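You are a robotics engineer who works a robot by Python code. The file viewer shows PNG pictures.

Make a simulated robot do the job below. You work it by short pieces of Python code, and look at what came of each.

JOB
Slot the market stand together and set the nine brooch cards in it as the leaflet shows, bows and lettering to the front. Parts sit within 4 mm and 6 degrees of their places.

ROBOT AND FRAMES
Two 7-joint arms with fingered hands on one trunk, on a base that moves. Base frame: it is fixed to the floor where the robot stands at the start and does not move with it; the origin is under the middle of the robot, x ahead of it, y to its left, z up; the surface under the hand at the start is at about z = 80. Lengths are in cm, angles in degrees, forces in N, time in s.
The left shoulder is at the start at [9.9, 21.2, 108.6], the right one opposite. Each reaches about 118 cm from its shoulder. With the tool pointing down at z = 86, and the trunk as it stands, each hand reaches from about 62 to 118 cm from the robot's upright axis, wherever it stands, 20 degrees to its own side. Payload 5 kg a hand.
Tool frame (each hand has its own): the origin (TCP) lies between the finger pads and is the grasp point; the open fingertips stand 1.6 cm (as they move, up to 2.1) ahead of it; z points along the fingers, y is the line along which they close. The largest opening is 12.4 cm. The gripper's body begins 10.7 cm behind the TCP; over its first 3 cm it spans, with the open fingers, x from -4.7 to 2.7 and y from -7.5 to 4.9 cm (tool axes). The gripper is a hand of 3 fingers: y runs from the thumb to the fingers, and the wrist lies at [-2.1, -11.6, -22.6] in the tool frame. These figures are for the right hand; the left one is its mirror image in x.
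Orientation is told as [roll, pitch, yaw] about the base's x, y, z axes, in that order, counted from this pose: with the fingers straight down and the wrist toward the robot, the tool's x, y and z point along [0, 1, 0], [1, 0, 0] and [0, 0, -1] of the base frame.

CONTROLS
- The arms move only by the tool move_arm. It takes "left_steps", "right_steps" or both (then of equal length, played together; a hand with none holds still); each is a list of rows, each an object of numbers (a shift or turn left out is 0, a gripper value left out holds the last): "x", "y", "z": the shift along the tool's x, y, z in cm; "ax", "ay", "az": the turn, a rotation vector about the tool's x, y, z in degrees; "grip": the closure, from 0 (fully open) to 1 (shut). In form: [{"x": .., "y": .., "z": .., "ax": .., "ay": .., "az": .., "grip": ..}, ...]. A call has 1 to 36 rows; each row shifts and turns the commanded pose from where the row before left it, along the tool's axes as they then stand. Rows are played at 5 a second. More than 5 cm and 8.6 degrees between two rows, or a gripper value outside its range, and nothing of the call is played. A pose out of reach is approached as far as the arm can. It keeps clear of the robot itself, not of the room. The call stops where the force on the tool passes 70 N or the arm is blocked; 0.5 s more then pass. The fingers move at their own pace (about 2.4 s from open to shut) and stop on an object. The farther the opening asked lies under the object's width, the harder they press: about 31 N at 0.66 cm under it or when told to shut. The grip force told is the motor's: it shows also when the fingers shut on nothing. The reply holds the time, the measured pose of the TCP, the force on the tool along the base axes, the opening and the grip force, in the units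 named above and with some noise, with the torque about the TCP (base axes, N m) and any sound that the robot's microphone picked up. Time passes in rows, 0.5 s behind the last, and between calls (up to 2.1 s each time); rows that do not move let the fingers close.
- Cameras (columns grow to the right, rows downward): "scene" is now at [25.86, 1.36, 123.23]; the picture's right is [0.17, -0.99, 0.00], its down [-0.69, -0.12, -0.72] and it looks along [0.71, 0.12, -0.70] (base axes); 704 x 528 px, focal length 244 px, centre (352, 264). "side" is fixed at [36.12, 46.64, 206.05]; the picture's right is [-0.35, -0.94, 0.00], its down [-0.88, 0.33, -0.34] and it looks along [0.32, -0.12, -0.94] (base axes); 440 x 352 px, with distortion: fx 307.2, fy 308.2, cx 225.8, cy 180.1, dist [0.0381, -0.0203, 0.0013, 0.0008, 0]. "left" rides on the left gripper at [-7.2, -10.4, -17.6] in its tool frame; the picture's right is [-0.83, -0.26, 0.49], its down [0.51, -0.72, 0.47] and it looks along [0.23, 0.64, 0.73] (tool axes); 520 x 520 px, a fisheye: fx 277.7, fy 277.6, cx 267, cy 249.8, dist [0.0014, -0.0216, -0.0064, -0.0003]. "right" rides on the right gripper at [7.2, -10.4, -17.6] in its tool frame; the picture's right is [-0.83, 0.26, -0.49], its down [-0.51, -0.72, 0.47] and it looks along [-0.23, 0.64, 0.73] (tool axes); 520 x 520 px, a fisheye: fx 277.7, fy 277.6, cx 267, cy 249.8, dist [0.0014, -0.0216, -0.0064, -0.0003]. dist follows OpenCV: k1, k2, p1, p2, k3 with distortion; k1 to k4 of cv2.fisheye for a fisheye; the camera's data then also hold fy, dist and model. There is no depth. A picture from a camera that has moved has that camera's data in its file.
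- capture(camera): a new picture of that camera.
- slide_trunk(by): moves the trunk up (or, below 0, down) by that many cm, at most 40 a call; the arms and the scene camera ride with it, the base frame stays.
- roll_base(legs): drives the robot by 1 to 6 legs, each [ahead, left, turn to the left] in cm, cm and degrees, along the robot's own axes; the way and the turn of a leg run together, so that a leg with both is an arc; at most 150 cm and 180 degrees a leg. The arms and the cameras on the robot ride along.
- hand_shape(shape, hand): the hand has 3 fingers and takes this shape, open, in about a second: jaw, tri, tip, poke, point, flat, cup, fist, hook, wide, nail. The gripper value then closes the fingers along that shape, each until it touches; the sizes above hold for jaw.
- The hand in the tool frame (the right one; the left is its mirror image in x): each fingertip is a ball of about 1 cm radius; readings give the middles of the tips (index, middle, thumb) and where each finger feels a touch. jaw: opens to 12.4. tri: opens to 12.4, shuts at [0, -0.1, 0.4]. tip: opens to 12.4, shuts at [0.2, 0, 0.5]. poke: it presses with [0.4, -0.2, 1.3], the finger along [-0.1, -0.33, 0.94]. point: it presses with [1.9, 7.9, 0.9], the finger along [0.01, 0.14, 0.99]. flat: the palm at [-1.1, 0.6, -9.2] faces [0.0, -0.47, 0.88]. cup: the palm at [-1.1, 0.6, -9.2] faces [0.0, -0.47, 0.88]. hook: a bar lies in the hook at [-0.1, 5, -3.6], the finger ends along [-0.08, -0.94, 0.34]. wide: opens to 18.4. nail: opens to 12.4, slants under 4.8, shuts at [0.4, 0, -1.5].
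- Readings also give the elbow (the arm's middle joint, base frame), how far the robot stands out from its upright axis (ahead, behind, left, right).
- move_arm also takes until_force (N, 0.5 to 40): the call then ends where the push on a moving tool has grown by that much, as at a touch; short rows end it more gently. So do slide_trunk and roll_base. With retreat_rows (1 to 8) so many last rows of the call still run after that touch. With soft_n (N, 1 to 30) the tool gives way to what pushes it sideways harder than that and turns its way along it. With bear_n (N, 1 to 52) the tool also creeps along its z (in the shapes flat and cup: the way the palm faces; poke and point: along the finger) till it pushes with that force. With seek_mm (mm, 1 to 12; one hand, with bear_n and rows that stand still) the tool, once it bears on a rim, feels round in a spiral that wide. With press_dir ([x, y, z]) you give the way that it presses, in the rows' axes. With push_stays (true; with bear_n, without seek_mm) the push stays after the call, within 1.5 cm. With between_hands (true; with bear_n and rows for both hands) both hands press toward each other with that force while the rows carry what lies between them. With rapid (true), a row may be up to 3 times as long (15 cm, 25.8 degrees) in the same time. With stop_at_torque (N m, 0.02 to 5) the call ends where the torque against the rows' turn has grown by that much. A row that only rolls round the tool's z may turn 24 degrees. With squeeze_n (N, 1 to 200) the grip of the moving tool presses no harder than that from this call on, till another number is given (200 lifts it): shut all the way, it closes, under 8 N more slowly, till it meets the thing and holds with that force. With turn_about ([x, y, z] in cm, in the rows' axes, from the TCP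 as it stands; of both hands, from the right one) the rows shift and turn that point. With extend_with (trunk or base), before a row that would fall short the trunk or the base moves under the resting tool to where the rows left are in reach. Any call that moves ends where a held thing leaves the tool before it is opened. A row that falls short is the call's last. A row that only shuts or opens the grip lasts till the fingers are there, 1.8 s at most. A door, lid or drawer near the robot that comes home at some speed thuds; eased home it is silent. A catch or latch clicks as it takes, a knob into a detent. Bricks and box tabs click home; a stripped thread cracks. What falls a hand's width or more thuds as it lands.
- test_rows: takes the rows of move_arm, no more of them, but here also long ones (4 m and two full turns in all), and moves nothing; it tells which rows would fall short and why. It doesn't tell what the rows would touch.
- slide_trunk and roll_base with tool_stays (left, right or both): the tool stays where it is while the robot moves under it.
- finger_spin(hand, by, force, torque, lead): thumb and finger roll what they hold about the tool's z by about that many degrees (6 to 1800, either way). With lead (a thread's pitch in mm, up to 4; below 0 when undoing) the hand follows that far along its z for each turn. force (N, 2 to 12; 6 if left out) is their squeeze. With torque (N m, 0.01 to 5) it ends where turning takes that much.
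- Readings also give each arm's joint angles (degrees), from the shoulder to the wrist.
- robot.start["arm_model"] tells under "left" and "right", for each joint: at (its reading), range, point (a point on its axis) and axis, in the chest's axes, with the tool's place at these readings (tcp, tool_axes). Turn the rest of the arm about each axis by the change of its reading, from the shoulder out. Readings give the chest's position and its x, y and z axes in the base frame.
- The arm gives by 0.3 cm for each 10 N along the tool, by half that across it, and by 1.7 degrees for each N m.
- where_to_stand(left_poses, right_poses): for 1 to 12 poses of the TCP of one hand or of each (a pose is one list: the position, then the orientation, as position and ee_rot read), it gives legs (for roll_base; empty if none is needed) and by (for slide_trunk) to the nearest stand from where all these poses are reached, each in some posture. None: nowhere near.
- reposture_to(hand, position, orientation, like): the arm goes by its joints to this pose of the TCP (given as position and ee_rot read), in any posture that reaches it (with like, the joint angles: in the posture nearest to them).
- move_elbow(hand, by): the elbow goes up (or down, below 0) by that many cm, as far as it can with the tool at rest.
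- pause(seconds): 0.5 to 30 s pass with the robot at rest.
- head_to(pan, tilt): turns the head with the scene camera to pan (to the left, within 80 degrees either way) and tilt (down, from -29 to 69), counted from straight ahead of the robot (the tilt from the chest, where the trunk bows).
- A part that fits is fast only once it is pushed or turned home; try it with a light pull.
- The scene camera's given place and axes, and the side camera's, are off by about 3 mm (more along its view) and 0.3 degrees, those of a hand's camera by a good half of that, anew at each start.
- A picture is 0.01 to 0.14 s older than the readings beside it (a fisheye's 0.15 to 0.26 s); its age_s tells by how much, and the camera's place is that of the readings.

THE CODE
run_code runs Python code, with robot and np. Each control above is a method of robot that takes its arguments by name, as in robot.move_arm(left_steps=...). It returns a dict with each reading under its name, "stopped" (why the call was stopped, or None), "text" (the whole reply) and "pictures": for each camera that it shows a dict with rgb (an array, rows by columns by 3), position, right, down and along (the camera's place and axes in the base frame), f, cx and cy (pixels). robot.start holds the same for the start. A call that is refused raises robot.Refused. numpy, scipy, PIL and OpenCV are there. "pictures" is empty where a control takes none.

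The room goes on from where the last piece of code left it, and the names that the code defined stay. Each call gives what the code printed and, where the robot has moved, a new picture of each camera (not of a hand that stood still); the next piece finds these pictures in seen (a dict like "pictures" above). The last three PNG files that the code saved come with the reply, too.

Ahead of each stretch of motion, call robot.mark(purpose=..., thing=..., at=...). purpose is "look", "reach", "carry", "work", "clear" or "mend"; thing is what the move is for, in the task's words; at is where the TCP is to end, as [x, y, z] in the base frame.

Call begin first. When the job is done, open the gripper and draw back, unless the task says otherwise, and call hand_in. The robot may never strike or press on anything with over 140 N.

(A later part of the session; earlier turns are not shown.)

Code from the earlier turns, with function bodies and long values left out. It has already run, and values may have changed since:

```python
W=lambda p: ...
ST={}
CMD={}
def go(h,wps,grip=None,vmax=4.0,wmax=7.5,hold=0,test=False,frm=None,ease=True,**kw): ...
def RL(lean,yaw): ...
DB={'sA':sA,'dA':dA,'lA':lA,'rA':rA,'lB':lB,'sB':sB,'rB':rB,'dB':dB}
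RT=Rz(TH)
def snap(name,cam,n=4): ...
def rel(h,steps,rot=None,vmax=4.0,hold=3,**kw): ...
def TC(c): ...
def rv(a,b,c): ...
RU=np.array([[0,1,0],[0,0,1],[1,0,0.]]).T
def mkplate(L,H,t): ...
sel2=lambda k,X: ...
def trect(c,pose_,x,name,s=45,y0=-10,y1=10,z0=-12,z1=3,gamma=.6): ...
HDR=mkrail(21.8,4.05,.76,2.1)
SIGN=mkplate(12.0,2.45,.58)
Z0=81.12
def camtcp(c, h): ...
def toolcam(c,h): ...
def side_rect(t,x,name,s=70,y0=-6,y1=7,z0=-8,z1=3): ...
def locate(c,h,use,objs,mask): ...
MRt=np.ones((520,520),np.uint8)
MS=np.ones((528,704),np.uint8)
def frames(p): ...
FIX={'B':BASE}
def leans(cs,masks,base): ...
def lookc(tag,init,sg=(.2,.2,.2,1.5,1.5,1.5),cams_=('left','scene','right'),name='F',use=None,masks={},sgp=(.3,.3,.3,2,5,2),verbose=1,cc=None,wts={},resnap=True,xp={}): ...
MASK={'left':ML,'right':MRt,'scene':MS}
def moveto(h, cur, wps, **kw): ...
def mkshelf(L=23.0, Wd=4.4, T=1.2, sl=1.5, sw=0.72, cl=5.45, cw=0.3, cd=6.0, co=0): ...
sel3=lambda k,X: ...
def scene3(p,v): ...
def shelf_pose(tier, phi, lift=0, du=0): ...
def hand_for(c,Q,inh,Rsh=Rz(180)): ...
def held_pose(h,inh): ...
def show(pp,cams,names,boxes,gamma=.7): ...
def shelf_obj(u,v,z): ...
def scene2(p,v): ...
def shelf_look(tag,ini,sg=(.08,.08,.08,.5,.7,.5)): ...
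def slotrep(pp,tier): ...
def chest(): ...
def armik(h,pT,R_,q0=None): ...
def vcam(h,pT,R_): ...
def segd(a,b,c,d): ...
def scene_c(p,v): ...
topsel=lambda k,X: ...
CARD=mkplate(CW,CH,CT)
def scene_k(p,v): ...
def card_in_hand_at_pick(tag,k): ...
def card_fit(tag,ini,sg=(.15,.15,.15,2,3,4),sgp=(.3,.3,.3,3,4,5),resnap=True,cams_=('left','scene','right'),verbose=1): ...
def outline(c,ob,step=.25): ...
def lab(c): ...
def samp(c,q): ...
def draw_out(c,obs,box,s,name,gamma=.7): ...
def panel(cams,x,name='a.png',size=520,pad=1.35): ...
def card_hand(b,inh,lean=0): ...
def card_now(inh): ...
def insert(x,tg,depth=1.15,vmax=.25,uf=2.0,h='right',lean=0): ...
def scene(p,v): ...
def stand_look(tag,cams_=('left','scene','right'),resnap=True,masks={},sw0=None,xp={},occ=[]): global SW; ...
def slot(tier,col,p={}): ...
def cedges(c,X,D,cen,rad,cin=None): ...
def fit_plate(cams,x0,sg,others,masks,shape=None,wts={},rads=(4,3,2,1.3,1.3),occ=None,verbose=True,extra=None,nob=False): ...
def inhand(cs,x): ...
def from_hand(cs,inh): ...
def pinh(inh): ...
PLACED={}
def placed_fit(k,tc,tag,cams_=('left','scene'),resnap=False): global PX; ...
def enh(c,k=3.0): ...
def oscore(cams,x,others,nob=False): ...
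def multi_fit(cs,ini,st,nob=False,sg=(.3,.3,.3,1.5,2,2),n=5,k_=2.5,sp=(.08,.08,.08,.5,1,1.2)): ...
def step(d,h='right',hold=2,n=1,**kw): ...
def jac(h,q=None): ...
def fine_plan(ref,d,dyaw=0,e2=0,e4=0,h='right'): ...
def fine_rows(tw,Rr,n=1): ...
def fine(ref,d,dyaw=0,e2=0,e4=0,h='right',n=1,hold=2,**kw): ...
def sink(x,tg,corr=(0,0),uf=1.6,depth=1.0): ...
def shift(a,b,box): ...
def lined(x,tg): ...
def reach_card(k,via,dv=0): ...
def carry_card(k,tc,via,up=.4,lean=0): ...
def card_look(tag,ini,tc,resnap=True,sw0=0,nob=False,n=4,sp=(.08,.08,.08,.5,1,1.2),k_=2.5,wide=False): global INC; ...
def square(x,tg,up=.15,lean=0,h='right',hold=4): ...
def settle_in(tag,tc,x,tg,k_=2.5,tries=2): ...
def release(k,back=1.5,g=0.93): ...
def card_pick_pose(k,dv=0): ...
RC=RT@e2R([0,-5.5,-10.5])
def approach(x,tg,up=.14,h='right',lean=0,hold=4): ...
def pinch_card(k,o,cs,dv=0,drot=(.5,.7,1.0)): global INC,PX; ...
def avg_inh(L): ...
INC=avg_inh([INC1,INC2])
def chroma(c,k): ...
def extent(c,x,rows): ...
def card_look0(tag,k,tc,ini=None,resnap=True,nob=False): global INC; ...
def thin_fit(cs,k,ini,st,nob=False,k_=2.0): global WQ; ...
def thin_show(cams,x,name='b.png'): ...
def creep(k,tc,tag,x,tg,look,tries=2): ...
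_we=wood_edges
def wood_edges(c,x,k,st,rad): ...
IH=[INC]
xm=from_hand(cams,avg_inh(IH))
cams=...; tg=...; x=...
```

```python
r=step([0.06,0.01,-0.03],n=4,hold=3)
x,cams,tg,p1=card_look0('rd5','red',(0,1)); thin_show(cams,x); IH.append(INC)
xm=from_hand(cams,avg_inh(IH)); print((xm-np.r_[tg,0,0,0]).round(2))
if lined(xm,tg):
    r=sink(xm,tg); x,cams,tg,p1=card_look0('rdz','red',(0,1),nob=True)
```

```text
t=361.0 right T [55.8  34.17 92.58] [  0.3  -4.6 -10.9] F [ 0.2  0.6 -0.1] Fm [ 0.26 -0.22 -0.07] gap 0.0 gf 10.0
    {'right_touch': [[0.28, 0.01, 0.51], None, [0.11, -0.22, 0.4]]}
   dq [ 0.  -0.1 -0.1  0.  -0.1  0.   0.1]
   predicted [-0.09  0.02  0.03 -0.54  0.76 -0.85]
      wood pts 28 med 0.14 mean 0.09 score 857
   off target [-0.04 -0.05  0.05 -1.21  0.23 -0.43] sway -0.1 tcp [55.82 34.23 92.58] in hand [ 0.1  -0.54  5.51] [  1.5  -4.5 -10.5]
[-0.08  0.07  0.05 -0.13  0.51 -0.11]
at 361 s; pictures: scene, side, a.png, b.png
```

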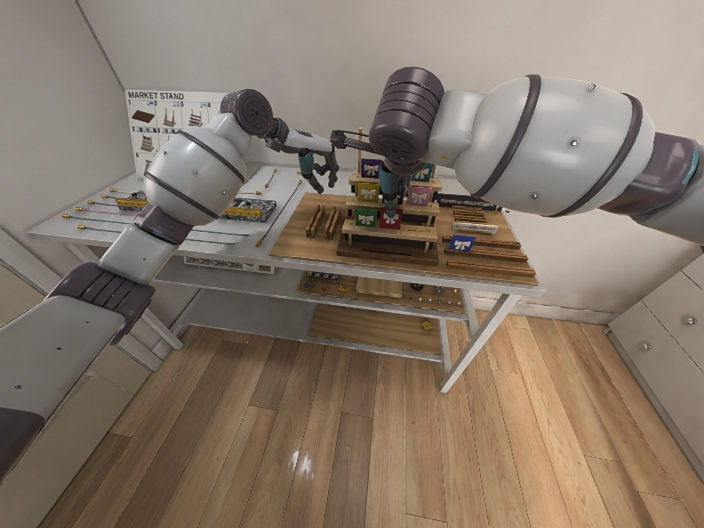

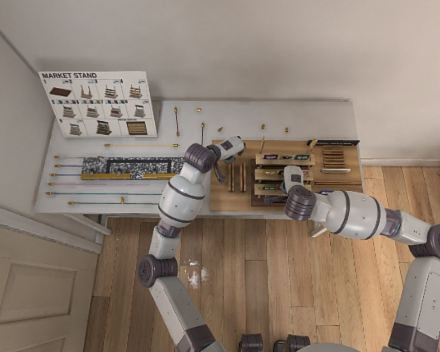

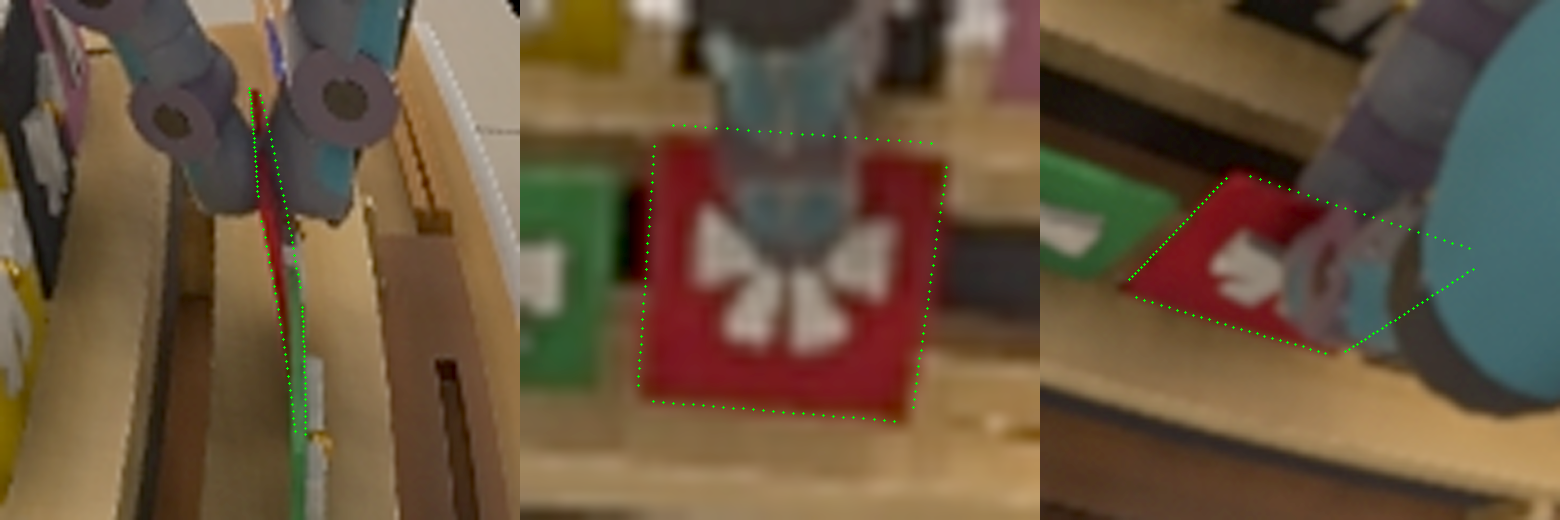

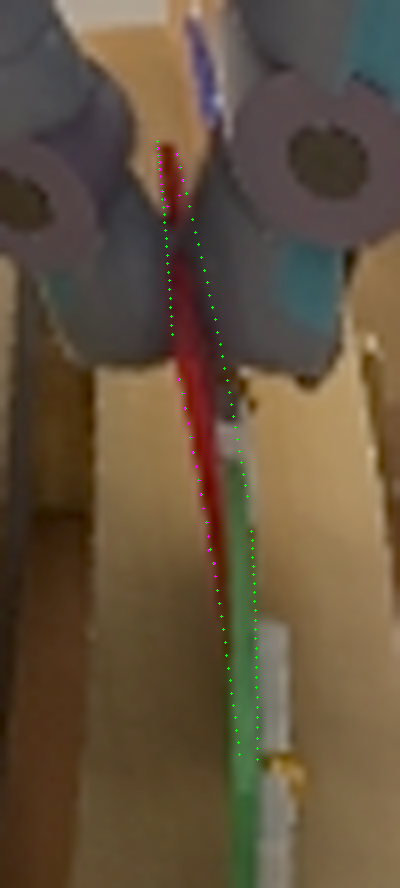

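```python
print(shift(DB['rrd4'],DB['rrd5'],(226,303,246,324)),shift(DB['rrd2'],DB['rrd4'],(226,303,246,324)))
r=rel('right',[[0.05,0,-0.02],[0.05,0,-0.2],[0.05,0,-1.15]],vmax=0.15,hold=2,until_force=1.6,ease=False)
x,cams,tg,p1=card_look0('rdz','red',(0,1),nob=True)
```

```text
[-0.25  0.06] [0.28 0.04]
t=363.3 right T [55.83 34.17 91.74] [  0.3  -4.6 -10.9] F [0.2 0.2 0.8] gap 0.0 gf 9.6 STOP stopped in row 9 (right hand): the force on the tool changed by as much as was asked; the commanded pose now l
    {'right_touch': [[0.23, 0.07, 0.48], None, [0.19, -0.22, 0.39]]}
   predicted [ 0.05 -0.11 -0.76 -1.26  0.17 -0.49]
      wood pts 23 med 0.07 mean 0.03 score 557
   off target [-0.01 -0.07 -0.79 -0.1   0.94 -0.69] sway -0.08 tcp [55.9  34.17 91.77] in hand [ 0.13 -0.6   5.53] [  0.5  -5.5 -10.3]
at 363 s; pictures: scene, right, side, a.png
```

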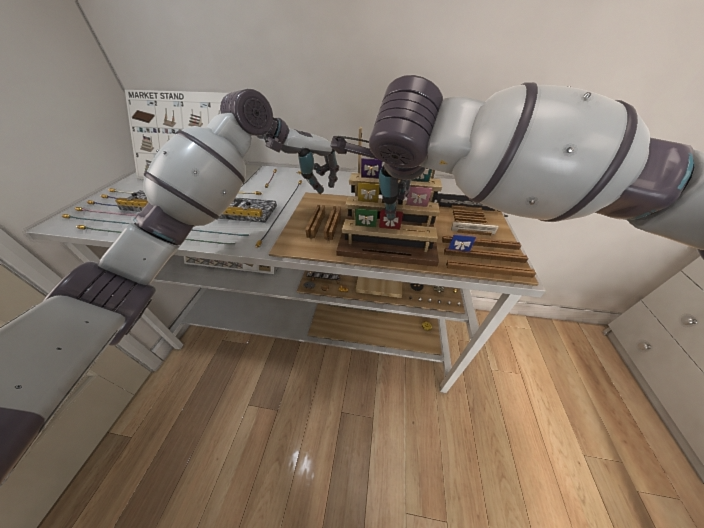

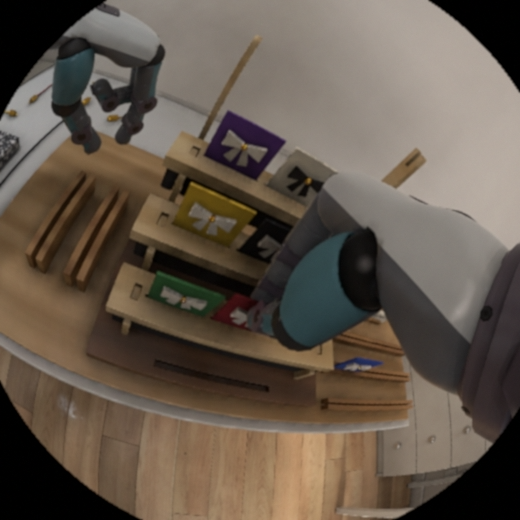

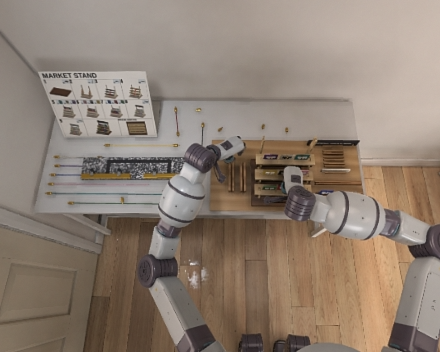

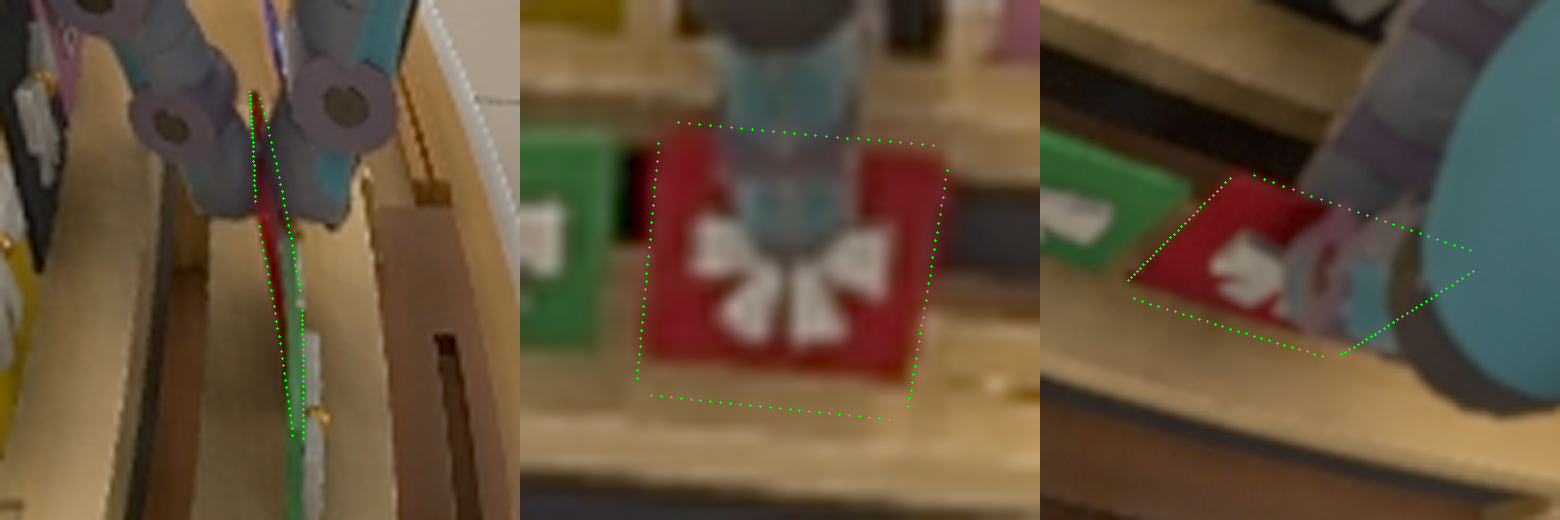

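```python
r=release('red')
o,cs=reach_card('blue',[[53.6,26,94.8],[54.6,18.5,93]])
zoom(DB['rpk'],(0,0,300,400),3,'r.png',gamma=.7)
xx,c_=placed_fit('red',(0,1),'pk'); panel(c_,xx,'b.png')
```

```text
open 0.71 None
t=366.4 right T [54.31 34.13 94.85] [  0.3  -4.7 -11. ] F [-0.1 -0.6 -0.6] gap 0.71 gf 0.2
t=368.5 right T [55.54 16.12 86.61] [  0.   -5.7 -10.4] F [ 0.1 -0.5 -0.2] Fm [-0.    0.22 -0.55] gap 1.75 gf 0.0
   tips [[0.31, 1.84, 0.54], [-1.32, -0.43, -5.69], [0.0, -1.85, 0.22]] None
tcp by camera [55.52 16.22 86.68] [ -0.1  -5.6 -10.3]  pinch point [55.67 16.39 86.07]  in tool [0.19 0.06 0.62] {'u': np.float64(0.01), 'v': np.float64(0.04), 'b': np.float64(-0.43)}
plate [55.77 34.4  86.12  0.16  0.2  -0.45] sd [0.03 0.06 0.1  0.82 0.42 0.27] {'left': '53/0.09', 'scene': '56/0.18'}
   red off [-0.02 -0.02 -0.87] tilt [ 0.2  0.2 -0.4] sway -0.09
at 369 s; pictures: scene, right, side, r.png, b.png
```

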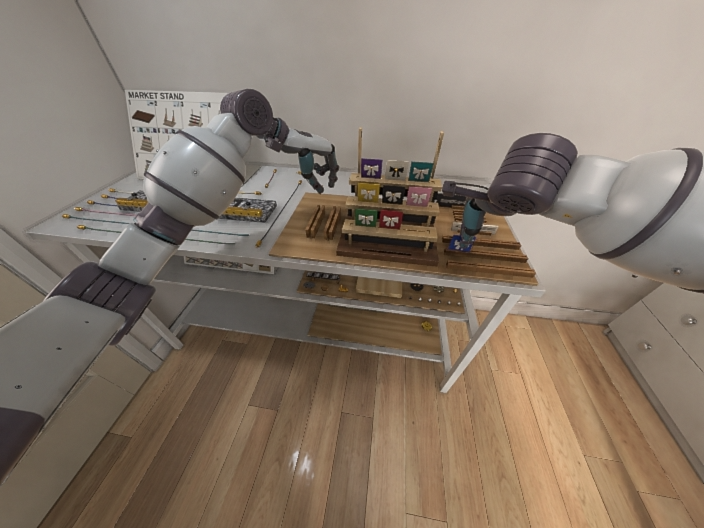

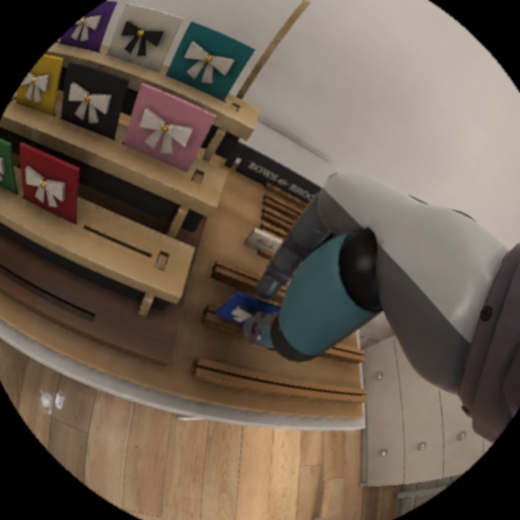

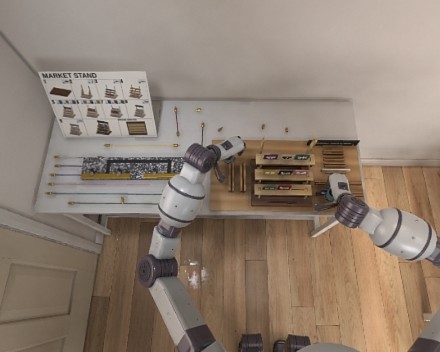

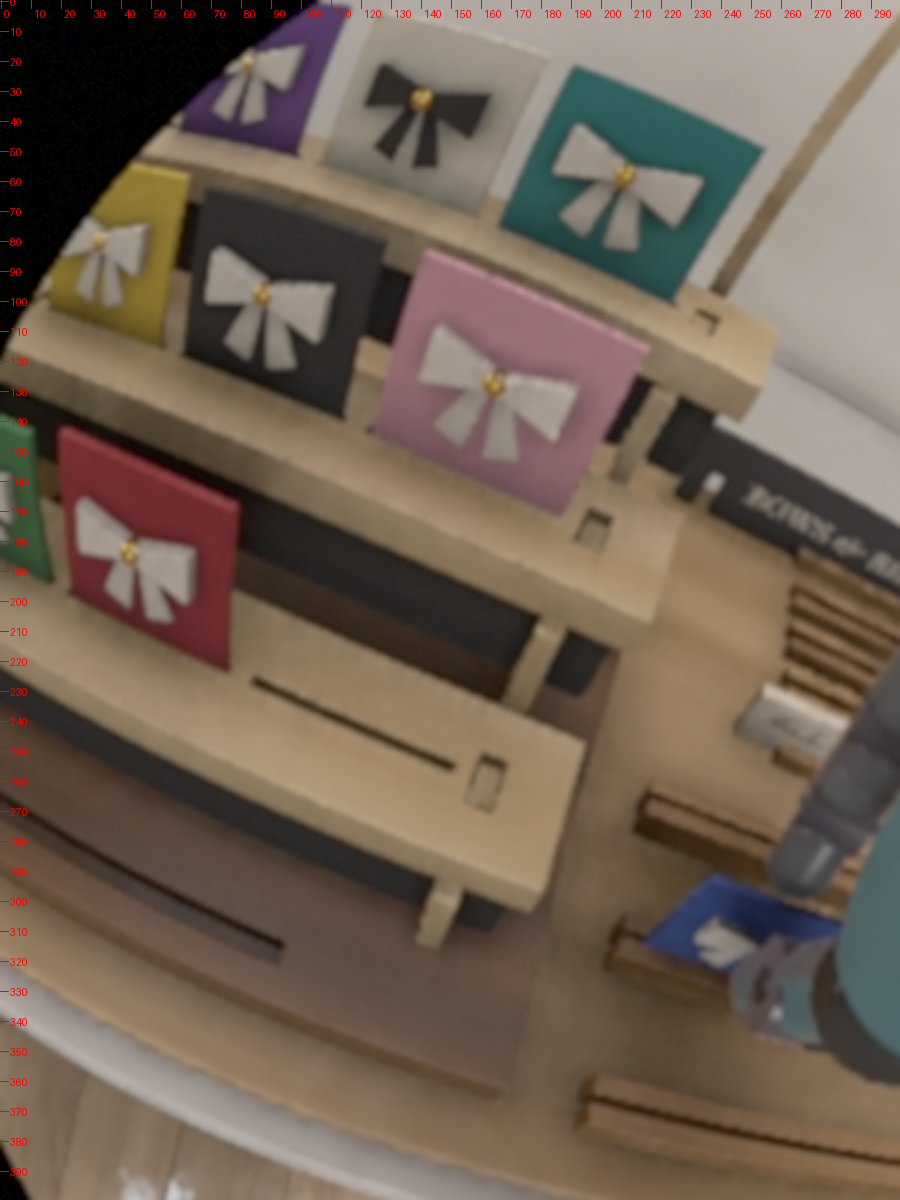

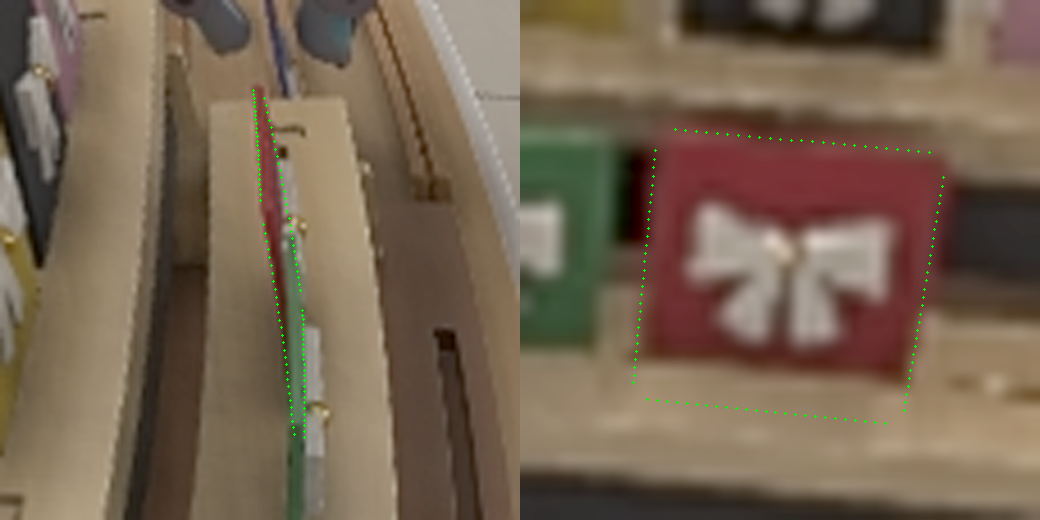

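```python
r=pinch_card('blue',o,cs,drot=(0,.3,1.0))
r=carry_card('blue',(0,2),lambda pH:[[54.6,21,95.4],pH+[-.6,-2.0,.9]],up=2.0)
x,cams,tg,p1=card_look0('bl1','blue',(0,2)); thin_show(cams,x); IH=[INC]
```

```text
t=370.8 right T [55.6  16.19 86.72] [ -0.   -5.6 -10.4] F [-0.7 -0.2  0.7] Fm [-0.56  0.06 -0.07] gap 0.0 gf 9.5
    {'right_touch': [[0.26, 0.32, 0.39], None, [0.18, -0.02, 0.53]]}
   corr [ 0.04  0.03 -0.16] [[0.38, 1.01, 0.52], [-1.25, -0.35, -6.78], [0.01, -0.81, 0.29]]
   expect [ 0.15 -0.51  5.53] [ -0.   -5.9 -11.3]
t=371.8 right T [55.67 16.01 88.73] [ -0.   -5.6 -10.3] F [0.1 0.4 0.4] gap 0.0 gf 10.0
    {'right_touch': [[0.14, 0.26, 0.38], None, [0.09, -0.04, 0.49]]}
t=374.1 right T [55.84 28.41 94.59] [ -0.1  -6.  -11.6] F [-0.1  0.2  0.2] Fm [ 0.03  0.51 -0.04] gap 0.14 gf 9.9
    {'right_touch': [[0.2, 0.26, 0.43], None, [0.2, 0.04, 0.3]]}
   predicted [ 0.17  0.14  2.19 -0.27 -0.05 -0.27]
      wood pts 17 med 0.1 mean 0.03 score 864
   off target [ 0.37  0.27  2.09  0.04 -0.36 -0.83] sway -0.06 tcp [55.86 28.46 94.74] in hand [ 0.32 -0.35  5.64] [ -0.4  -5.6 -10.7]
at 374 s; pictures: scene, right, side, a.png, b.png
```

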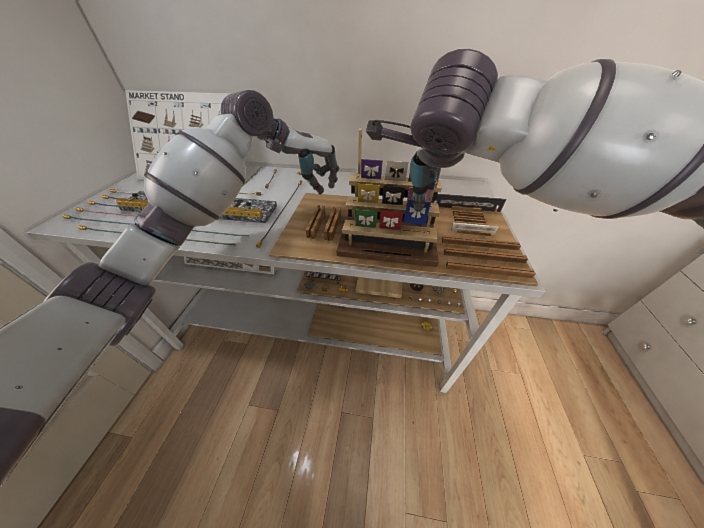

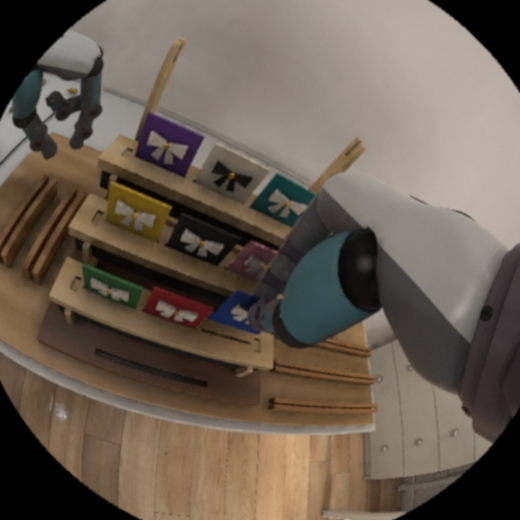

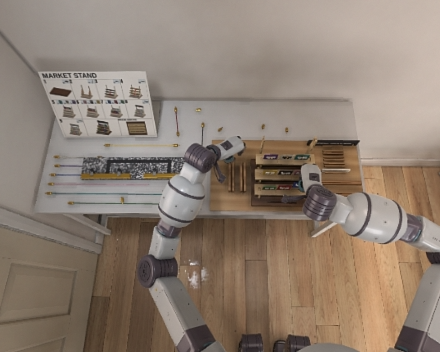

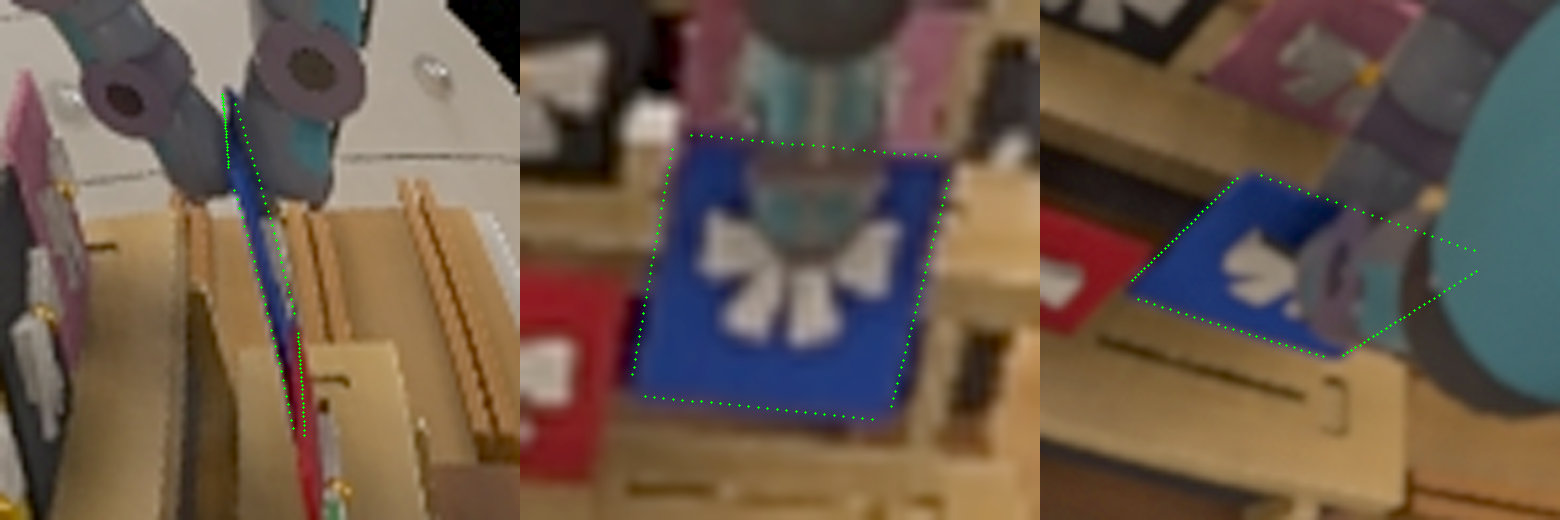

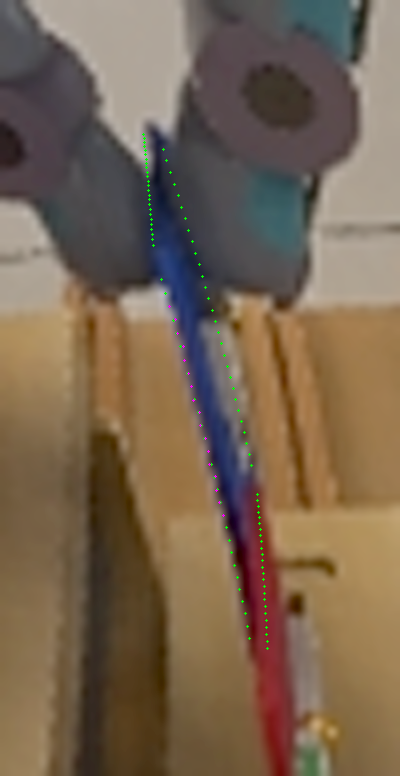

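```python
r=approach(x,tg,up=.25)
x,cams,tg,p1=card_look0('bl2','blue',(0,2)); thin_show(cams,x); IH.append(INC)
xm=from_hand(cams,avg_inh(IH[:1]+IH)); print((xm-np.r_[tg,0,0,0]).round(2))
if lined(xm,tg) and lined(x,tg):
    r=sink(xm,tg); x,cams,tg,p1=card_look0('blz','blue',(0,2),nob=True)
```

```text
step [-0.33 -0.27 -1.59] 6
t=376.4 right T [55.41 28.14 92.82] [ -0.   -5.6 -10.7] F [0.3 1.  1. ] Fm [ 0.13  0.43 -0.22] gap 0.15 gf 9.9
    {'right_touch': [[0.2, 0.21, 0.4], None, [0.26, -0.05, 0.45]]}
   predicted [-0.05 -0.05  0.22  0.32 -0.02  0.03]
      wood pts 8 med 0.18 mean 0.05 score 854
   off target [-0.12 -0.09  0.36 -0.29  0.47 -0.57] sway -0.03 tcp [55.48 28.1  92.86] in hand [ 0.27 -0.4   5.5 ] [  0.3  -6.  -10.2]
[-0.07 -0.06  0.26  0.11  0.15 -0.17]
at 376 s; pictures: scene, right, side, a.png, b.png
```

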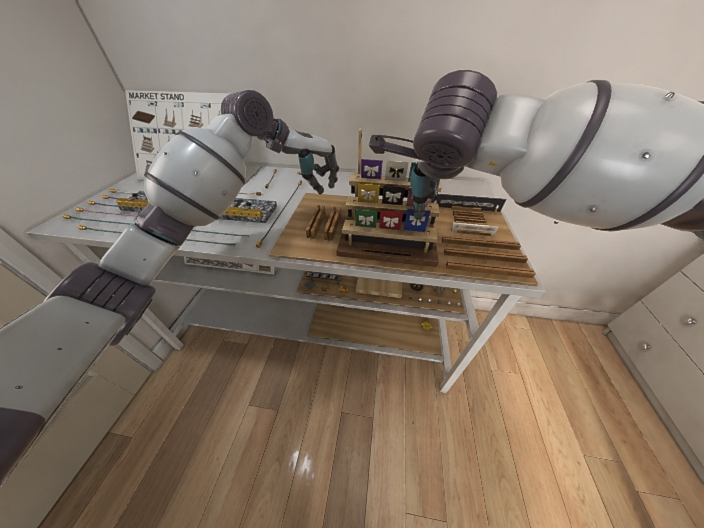

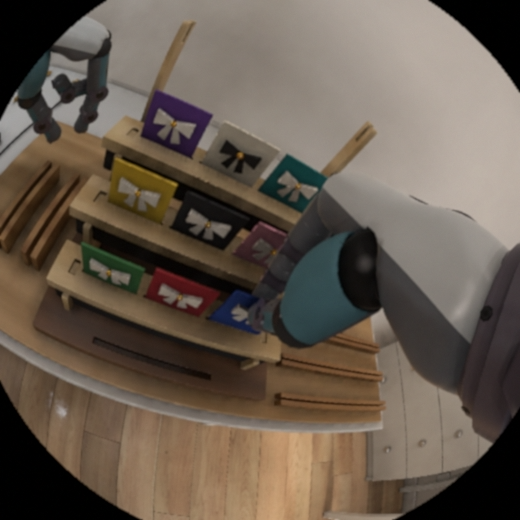

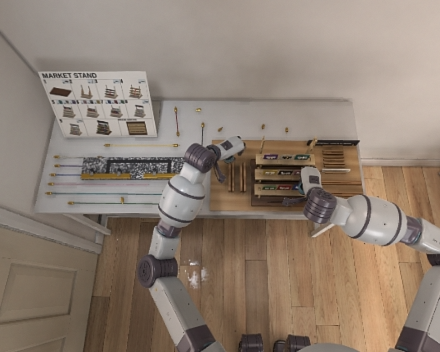

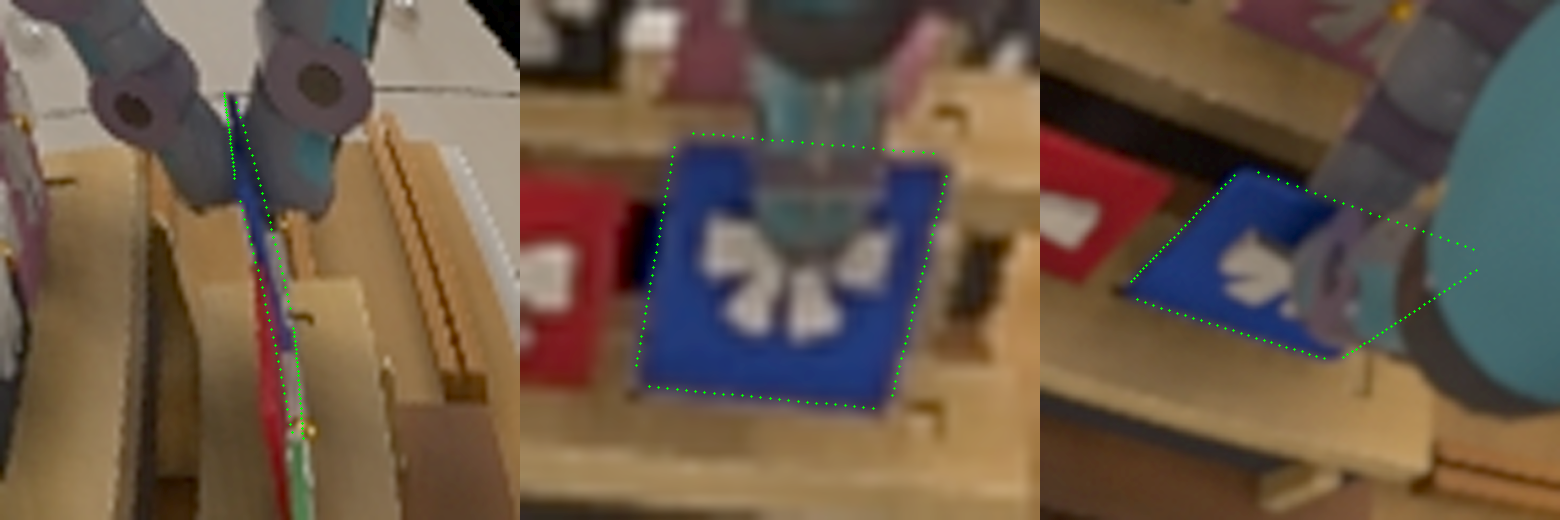

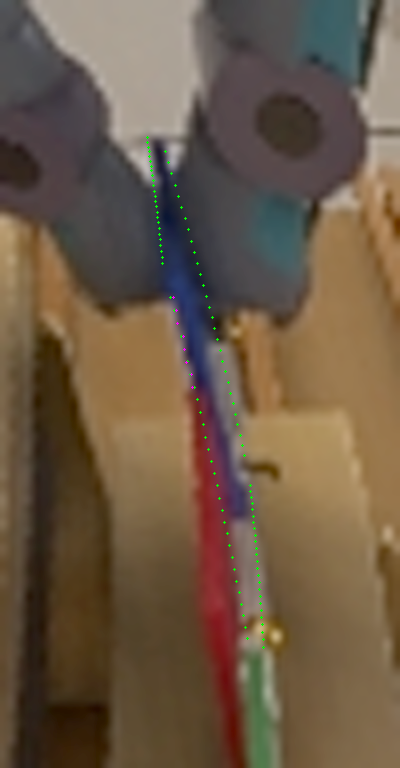

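```python
IB=avg_inh([IH[0]]*4+[IH[1]])
def blue_look(tag):
    p1,cs=stand_look(tag,sw0=0,occ=[(CARD,card_now(IB)[:3],RU)]+list(PLACED.values())); tg=slot(0,2,p1); x=from_hand(cs,IB); print('   off',(x-np.r_[tg,0,0,0]).round(2)); panel(cs,x); return x,cs,tg,p1
r=step([0.055,0.055,-0.1],n=4,hold=3)
x,cams,tg,p1=blue_look('bl3')
if lined(x,tg):
    r=sink(x,tg); x,cams,tg,p1=blue_look('blz')
```

```text
t=377.9 right T [55.54 28.24 92.62] [ -0.1  -5.6 -10.7] F [ 0.5 -0.4 -0.5] Fm [-0.3   0.1  -0.09] gap 0.15 gf 10.1
    {'right_touch': [[0.23, 0.27, 0.38], None, [0.3, 0.02, 0.37]]}
   dq [-0.1 -0.2 -0.1 -0.1 -0.2  0.   0.1]
   off [-0.03  0.05  0.13  0.15  0.14 -0.1 ]
t=380.0 right T [55.54 28.13 91.61] [ -0.1  -5.6 -10.7] F [ 0.6 -0.3  0.5] gap 0.12 gf 10.2 STOP stopped in row 8 (right hand): the force on the tool changed by as much as was asked; the commanded pose now l
    {'right_touch': [[0.19, 0.32, 0.42], None, [0.17, 0.06, 0.48]]}
   off [ 0.02 -0.03 -0.94  0.18  0.08 -0.08]
at 380 s; pictures: scene, right, side, a.png
```

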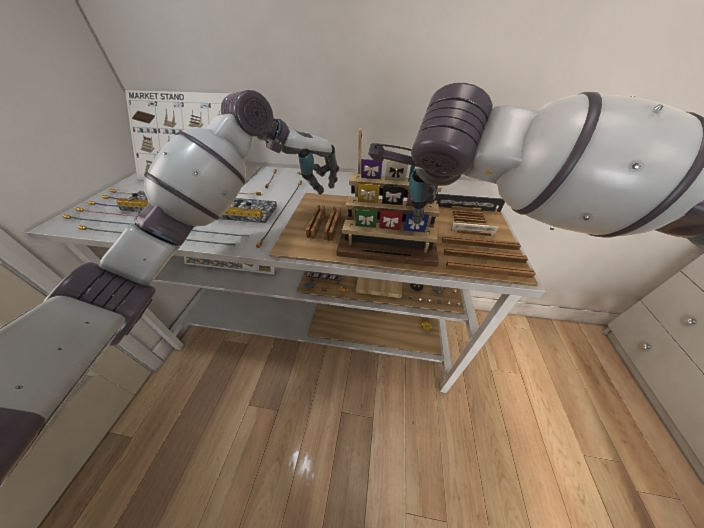

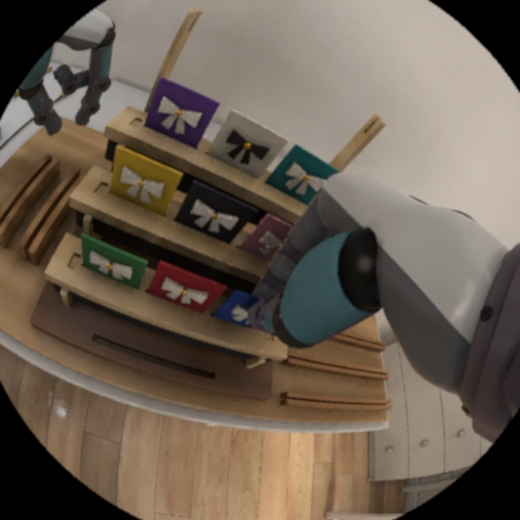

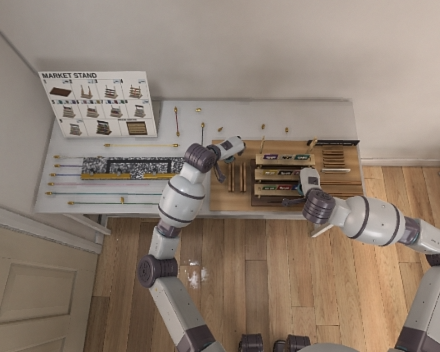

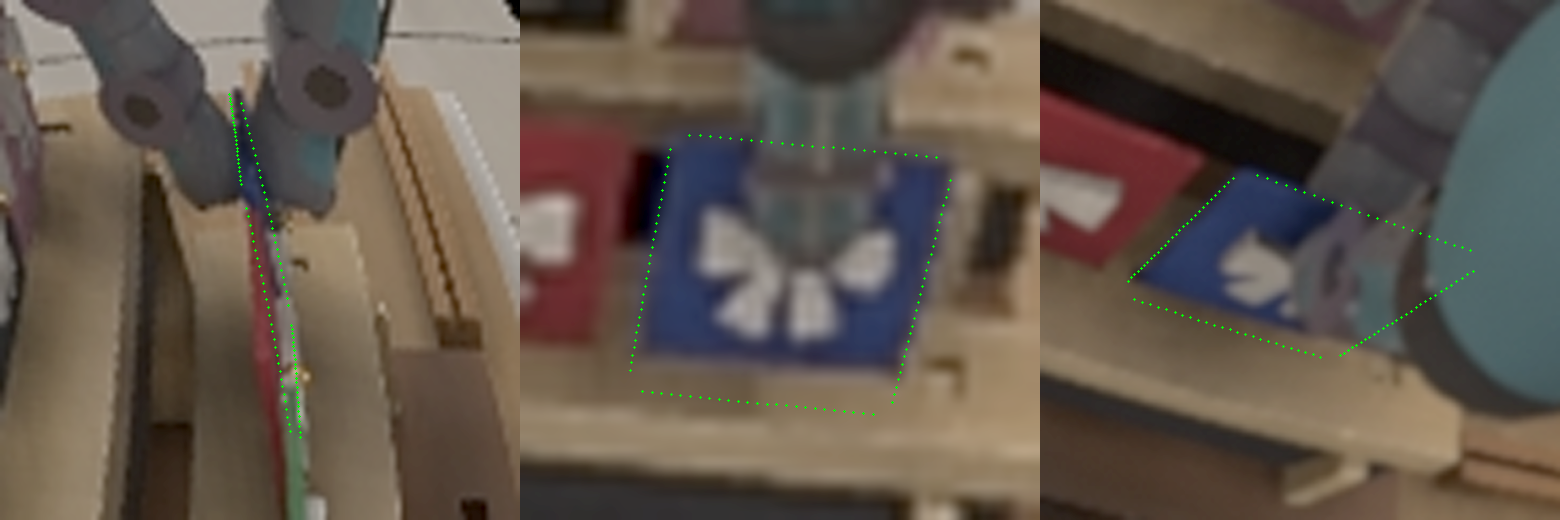

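```python
PLACED['blue']=(CARD,slot(0,2)-[0,0,.94],RU)
RH_=RL(7.5,-8)
print(HDR.__dict__.keys() if hasattr(HDR,'__dict__') else HDR); print(wverts((HDR,np.zeros(3),np.eye(3)))[:12].round(2)); print(wverts((FIX['B']))[:,2].max())
V=wverts(frames({})['GL']); print(V[V[:,2]>102].round(2))
wp=[([54,27,95],RC),([56,17,96],RH_),([70,11,92],RH_),([78.8,10.7,88],RH_),([78.8,10.7,84.7],RH_)]
go('right',wp,test=True)
q=np.array(ST['right_joint angles'])
for p in([78.8,10.7,84.7],[78.8,10.7,97],[75,22,109],[69.2,34.3,110],[69.2,34.3,105]):
    q,e,mg,ps=armik('right',p,RH_,q); print(p,q.round(0),round(e,2),round(mg),'elbow',ps[3].round(0),'wrist',ps[5].round(0))
go('right',wp+[([78.8,10.7,97],RH_),([75,22,109],RH_),([69.2,34.3,110],RH_),([69.2,34.3,105],RH_)],vmax=5,test=True)
```

```text
dict_keys(['a', 'loops', 't', 'm', 'lo', 'k'])
[[-10.9    0.     0.29]
 [ -9.88   0.     0.29]
 [ -9.88   2.1    0.29]
 [ -9.12   2.1    0.29]
 [ -9.12   0.     0.29]
 [  9.12   0.     0.29]
 [  9.12   2.1    0.29]
 [  9.88   2.1    0.29]
 [  9.88   0.     0.29]
 [ 10.9    0.     0.29]
 [ 10.9    4.05   0.29]
 [-10.9    4.05   0.29]]
82.75
[[ 68.14  43.6  105.4 ]
 [ 68.92  43.6  105.4 ]
 [ 68.92  43.6  103.34]
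 [ 69.63  43.6  103.34]
 [ 69.63  43.6  105.4 ]
 [ 70.3   43.6  105.4 ]
 [ 68.14  44.18 105.4 ]
 [ 68.92  44.18 105.4 ]
 [ 68.92  44.18 103.34]
 [ 69.63  44.18 103.34]
 [ 69.63  44.18 105.4 ]
 [ 70.3   44.18 105.4 ]]
13 every row is in reach
right fingertips at the last pose, as now bent (base frame): [[78.3, -19.3, 84.3], [75.4, -19.7, 91.7], [76.5, -18.7, 84.3]]
[78.8, 10.7, 84.7] [ 123.   39.  -88.   79. -128.   60. -123.] 0.0 36 elbow [ 28. -15. 106.] wrist [ 64.  10. 106.]
[78.8, 10.7, 97] [ 132.   39.  -88.   78. -120.   66. -128.] 0.0 38 elbow [ 28. -14. 113.] wrist [ 64.  10. 118.]
[75, 22, 109] [ 140.   31.  -85.   80. -117.   78. -122.] 0.0 30 elbow [ 30.  -9. 119.] wrist [ 60.  22. 130.]
[69.2, 34.3, 110] [ 142.   23.  -86.   85. -117.   85. -111.] 0.0 28 elbow [ 32.  -3. 121.] wrist [ 55.  34. 131.]
[69.2, 34.3, 105] [ 140.   24.  -88.   88. -120.   82. -108.] 0.0 30 elbow [ 32.  -4. 119.] wrist [ 55.  34. 126.]
20 every row is in reach
right fingertips at the last pose, as now bent (base frame): [[78.0, 6.1, 104.7], [75.2, 5.7, 112.0], [76.3, 6.7, 104.6]]
at 380 s; pictures: scene, side
```

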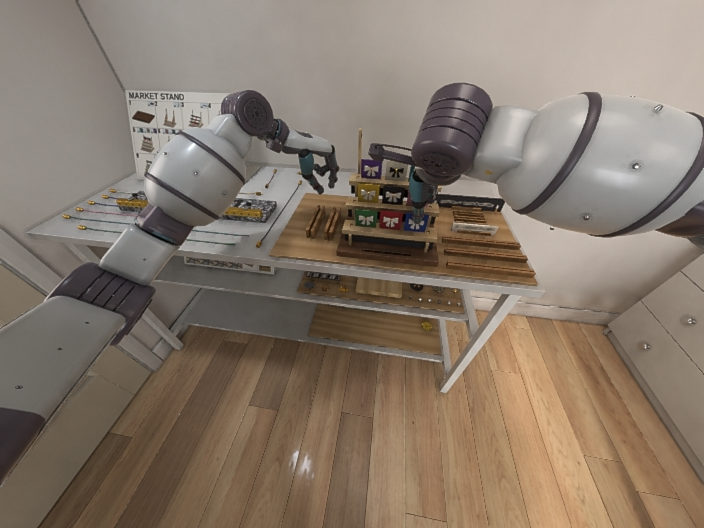

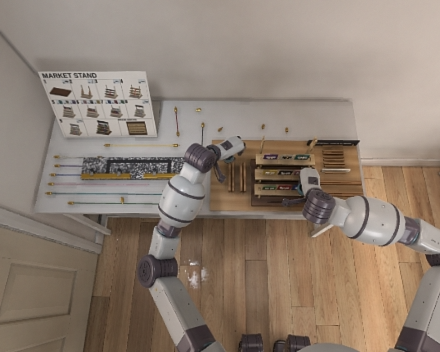

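```python
r=release('blue')
PINH=np.array([0.13,0.11,0.40])
pP=np.array([79.0,10.73,85.17-.85])-RT.T@RH_@PINH; print(pP)
robot.mark(purpose='reach',thing='header',at=list(W(pP)))
r=go('right',[([55,18,96],RH_),([70,11,92],RH_),(pP+[0,0,3.3],RH_),(pP,RH_)],grip=0.84,vmax=4,hold=4,frm=CMD['right'])
print(r['right_fingertips'],r.get('right_touch'))
c=snap('rhd0','right'); snap('lhd0','left'); snap('shd0','scene')
def scene_h(p,v):
    o={**scene(p,v),**PLACED}; o['HD']=(HDR,np.array([79+p.get('du',0),10.73+p.get('dv',0),Z0]),rv(0,p.get('db',0),p.get('dc',0))@RU); o['SG']=(SIGN,np.array([66.15+p.get('su',0),10.73+p.get('sv',0),Z0]),rv(0,p.get('sb',0),0)@RU); return o
hsel=lambda k,X:(X[:,2]>82.6) if k=='B' else (X[:,2]>81.9)
views={'r':dict(c=TC(c),mask=MRt,use=['B','S1','S2','GR','HD','SG'],sel=hsel),'r2':dict(c=TC(DB['rpk']),mask=MRt,use=['B','S0','S1','S2','GR','HD','SG'],sel=hsel),'s':dict(c=TC(DB['spk']),mask=MS,use=['B','S0','S1','S2','GR','GL'],sel=hsel,w=.5,rs=.7),
       'l':dict(c=TC(DB['ls2c']),mask=MASK['left'],use=['B','S0','S1','S2','GR','HD','SG'],sel=hsel)}
ph,cs=solve(views,{'du':(0,.2),'dv':(0,.2),'db':(0,3),'dc':(0,.5),'su':(0,.2),'sv':(0,.2),'sb':(0,3)},scene_h)
o=scene_h(ph,''); pt,Rt=camtcp(cs['r'],'right'); top=o['HD'][1]+o['HD'][2]@[0,4.05-.85,0]
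print('tcp',pt.round(2),'pinch',top.round(2),'in tool',(Rt.T@(top-pt)).round(2))
draw(cs['r'],[o['HD'],o['SG'],o['GR']],(0,100,400,500),3,'r.png',MRt,.7,list(o.values()))
```

```text
open 1.0 None
t=382.8 right T [54.   28.13 94.89] [  0.   -5.7 -10.7] F [-0.4  0.3  0.3] gap 1.03 gf 0.0
[78.82185422 10.61657419 84.69999825]
t=386.1 right T [78.8  10.52 84.6 ] [ 1.1 -7.6 -8. ] F [ 0.2  0.5 -0.5] Fm [ 0.09 -0.04 -0.18] gap 2.11 gf 0.0
[[0.22, 1.98, 0.51], [-1.21, -0.37, -5.74], [0.0, -2.03, 0.28]] None
du=0.12(0.05) dv=0.07(0.02) db=1.21(0.85) dc=-0.06(0.09) su=0.14(0.04) sv=-0.02(0.02) sb=0.01(1.00)
   r [ 0.06  0.09  0.17  0.04 -0.07 -0.12]
   r2 [ 0.09  0.13  0.04 -0.02  0.17  0.2 ]
   s [-0.1   0.01  0.09 -0.01 -0.    0.01]
   l [-0.05 -0.11 -0.08  0.09 -0.01  0.01]
   {'r:B': '26/0.06', 'r:GR': '17/0.22', 'r:HD': '100/0.25', 'r:SG': '108/0.36', 'r2:B': '179/0.14', 'r2:S0': '231/0.25', 'r2:S1': '240/0.25', 'r2:S2': '194/0.23', 'r2:GR': '282/0.37', 'r2:HD': '81/0.07', 'r2:SG': '30/0.47', 's:B': '246/0.19', 's:S0': '303/0.19', 's:S1': '210/0.19', 's:S2': '214/0.18', 's:GR': '191/0.22', 's:GL': '216/0.22', 'l:B': '253/0.24', 'l:S0': '410/0.13', 'l:S1': '338/0.12', 'l:S2': '220/0.25', 'l:GR': '234/0.25', 'l:HD': '235/0.29', 'l:SG': '99/0.23'}
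tcp [78.81 10.68 84.73] pinch [79.18 10.8  84.32] in tool [0.16 0.29 0.46]
at 386 s; pictures: scene, right, side, r.png
```

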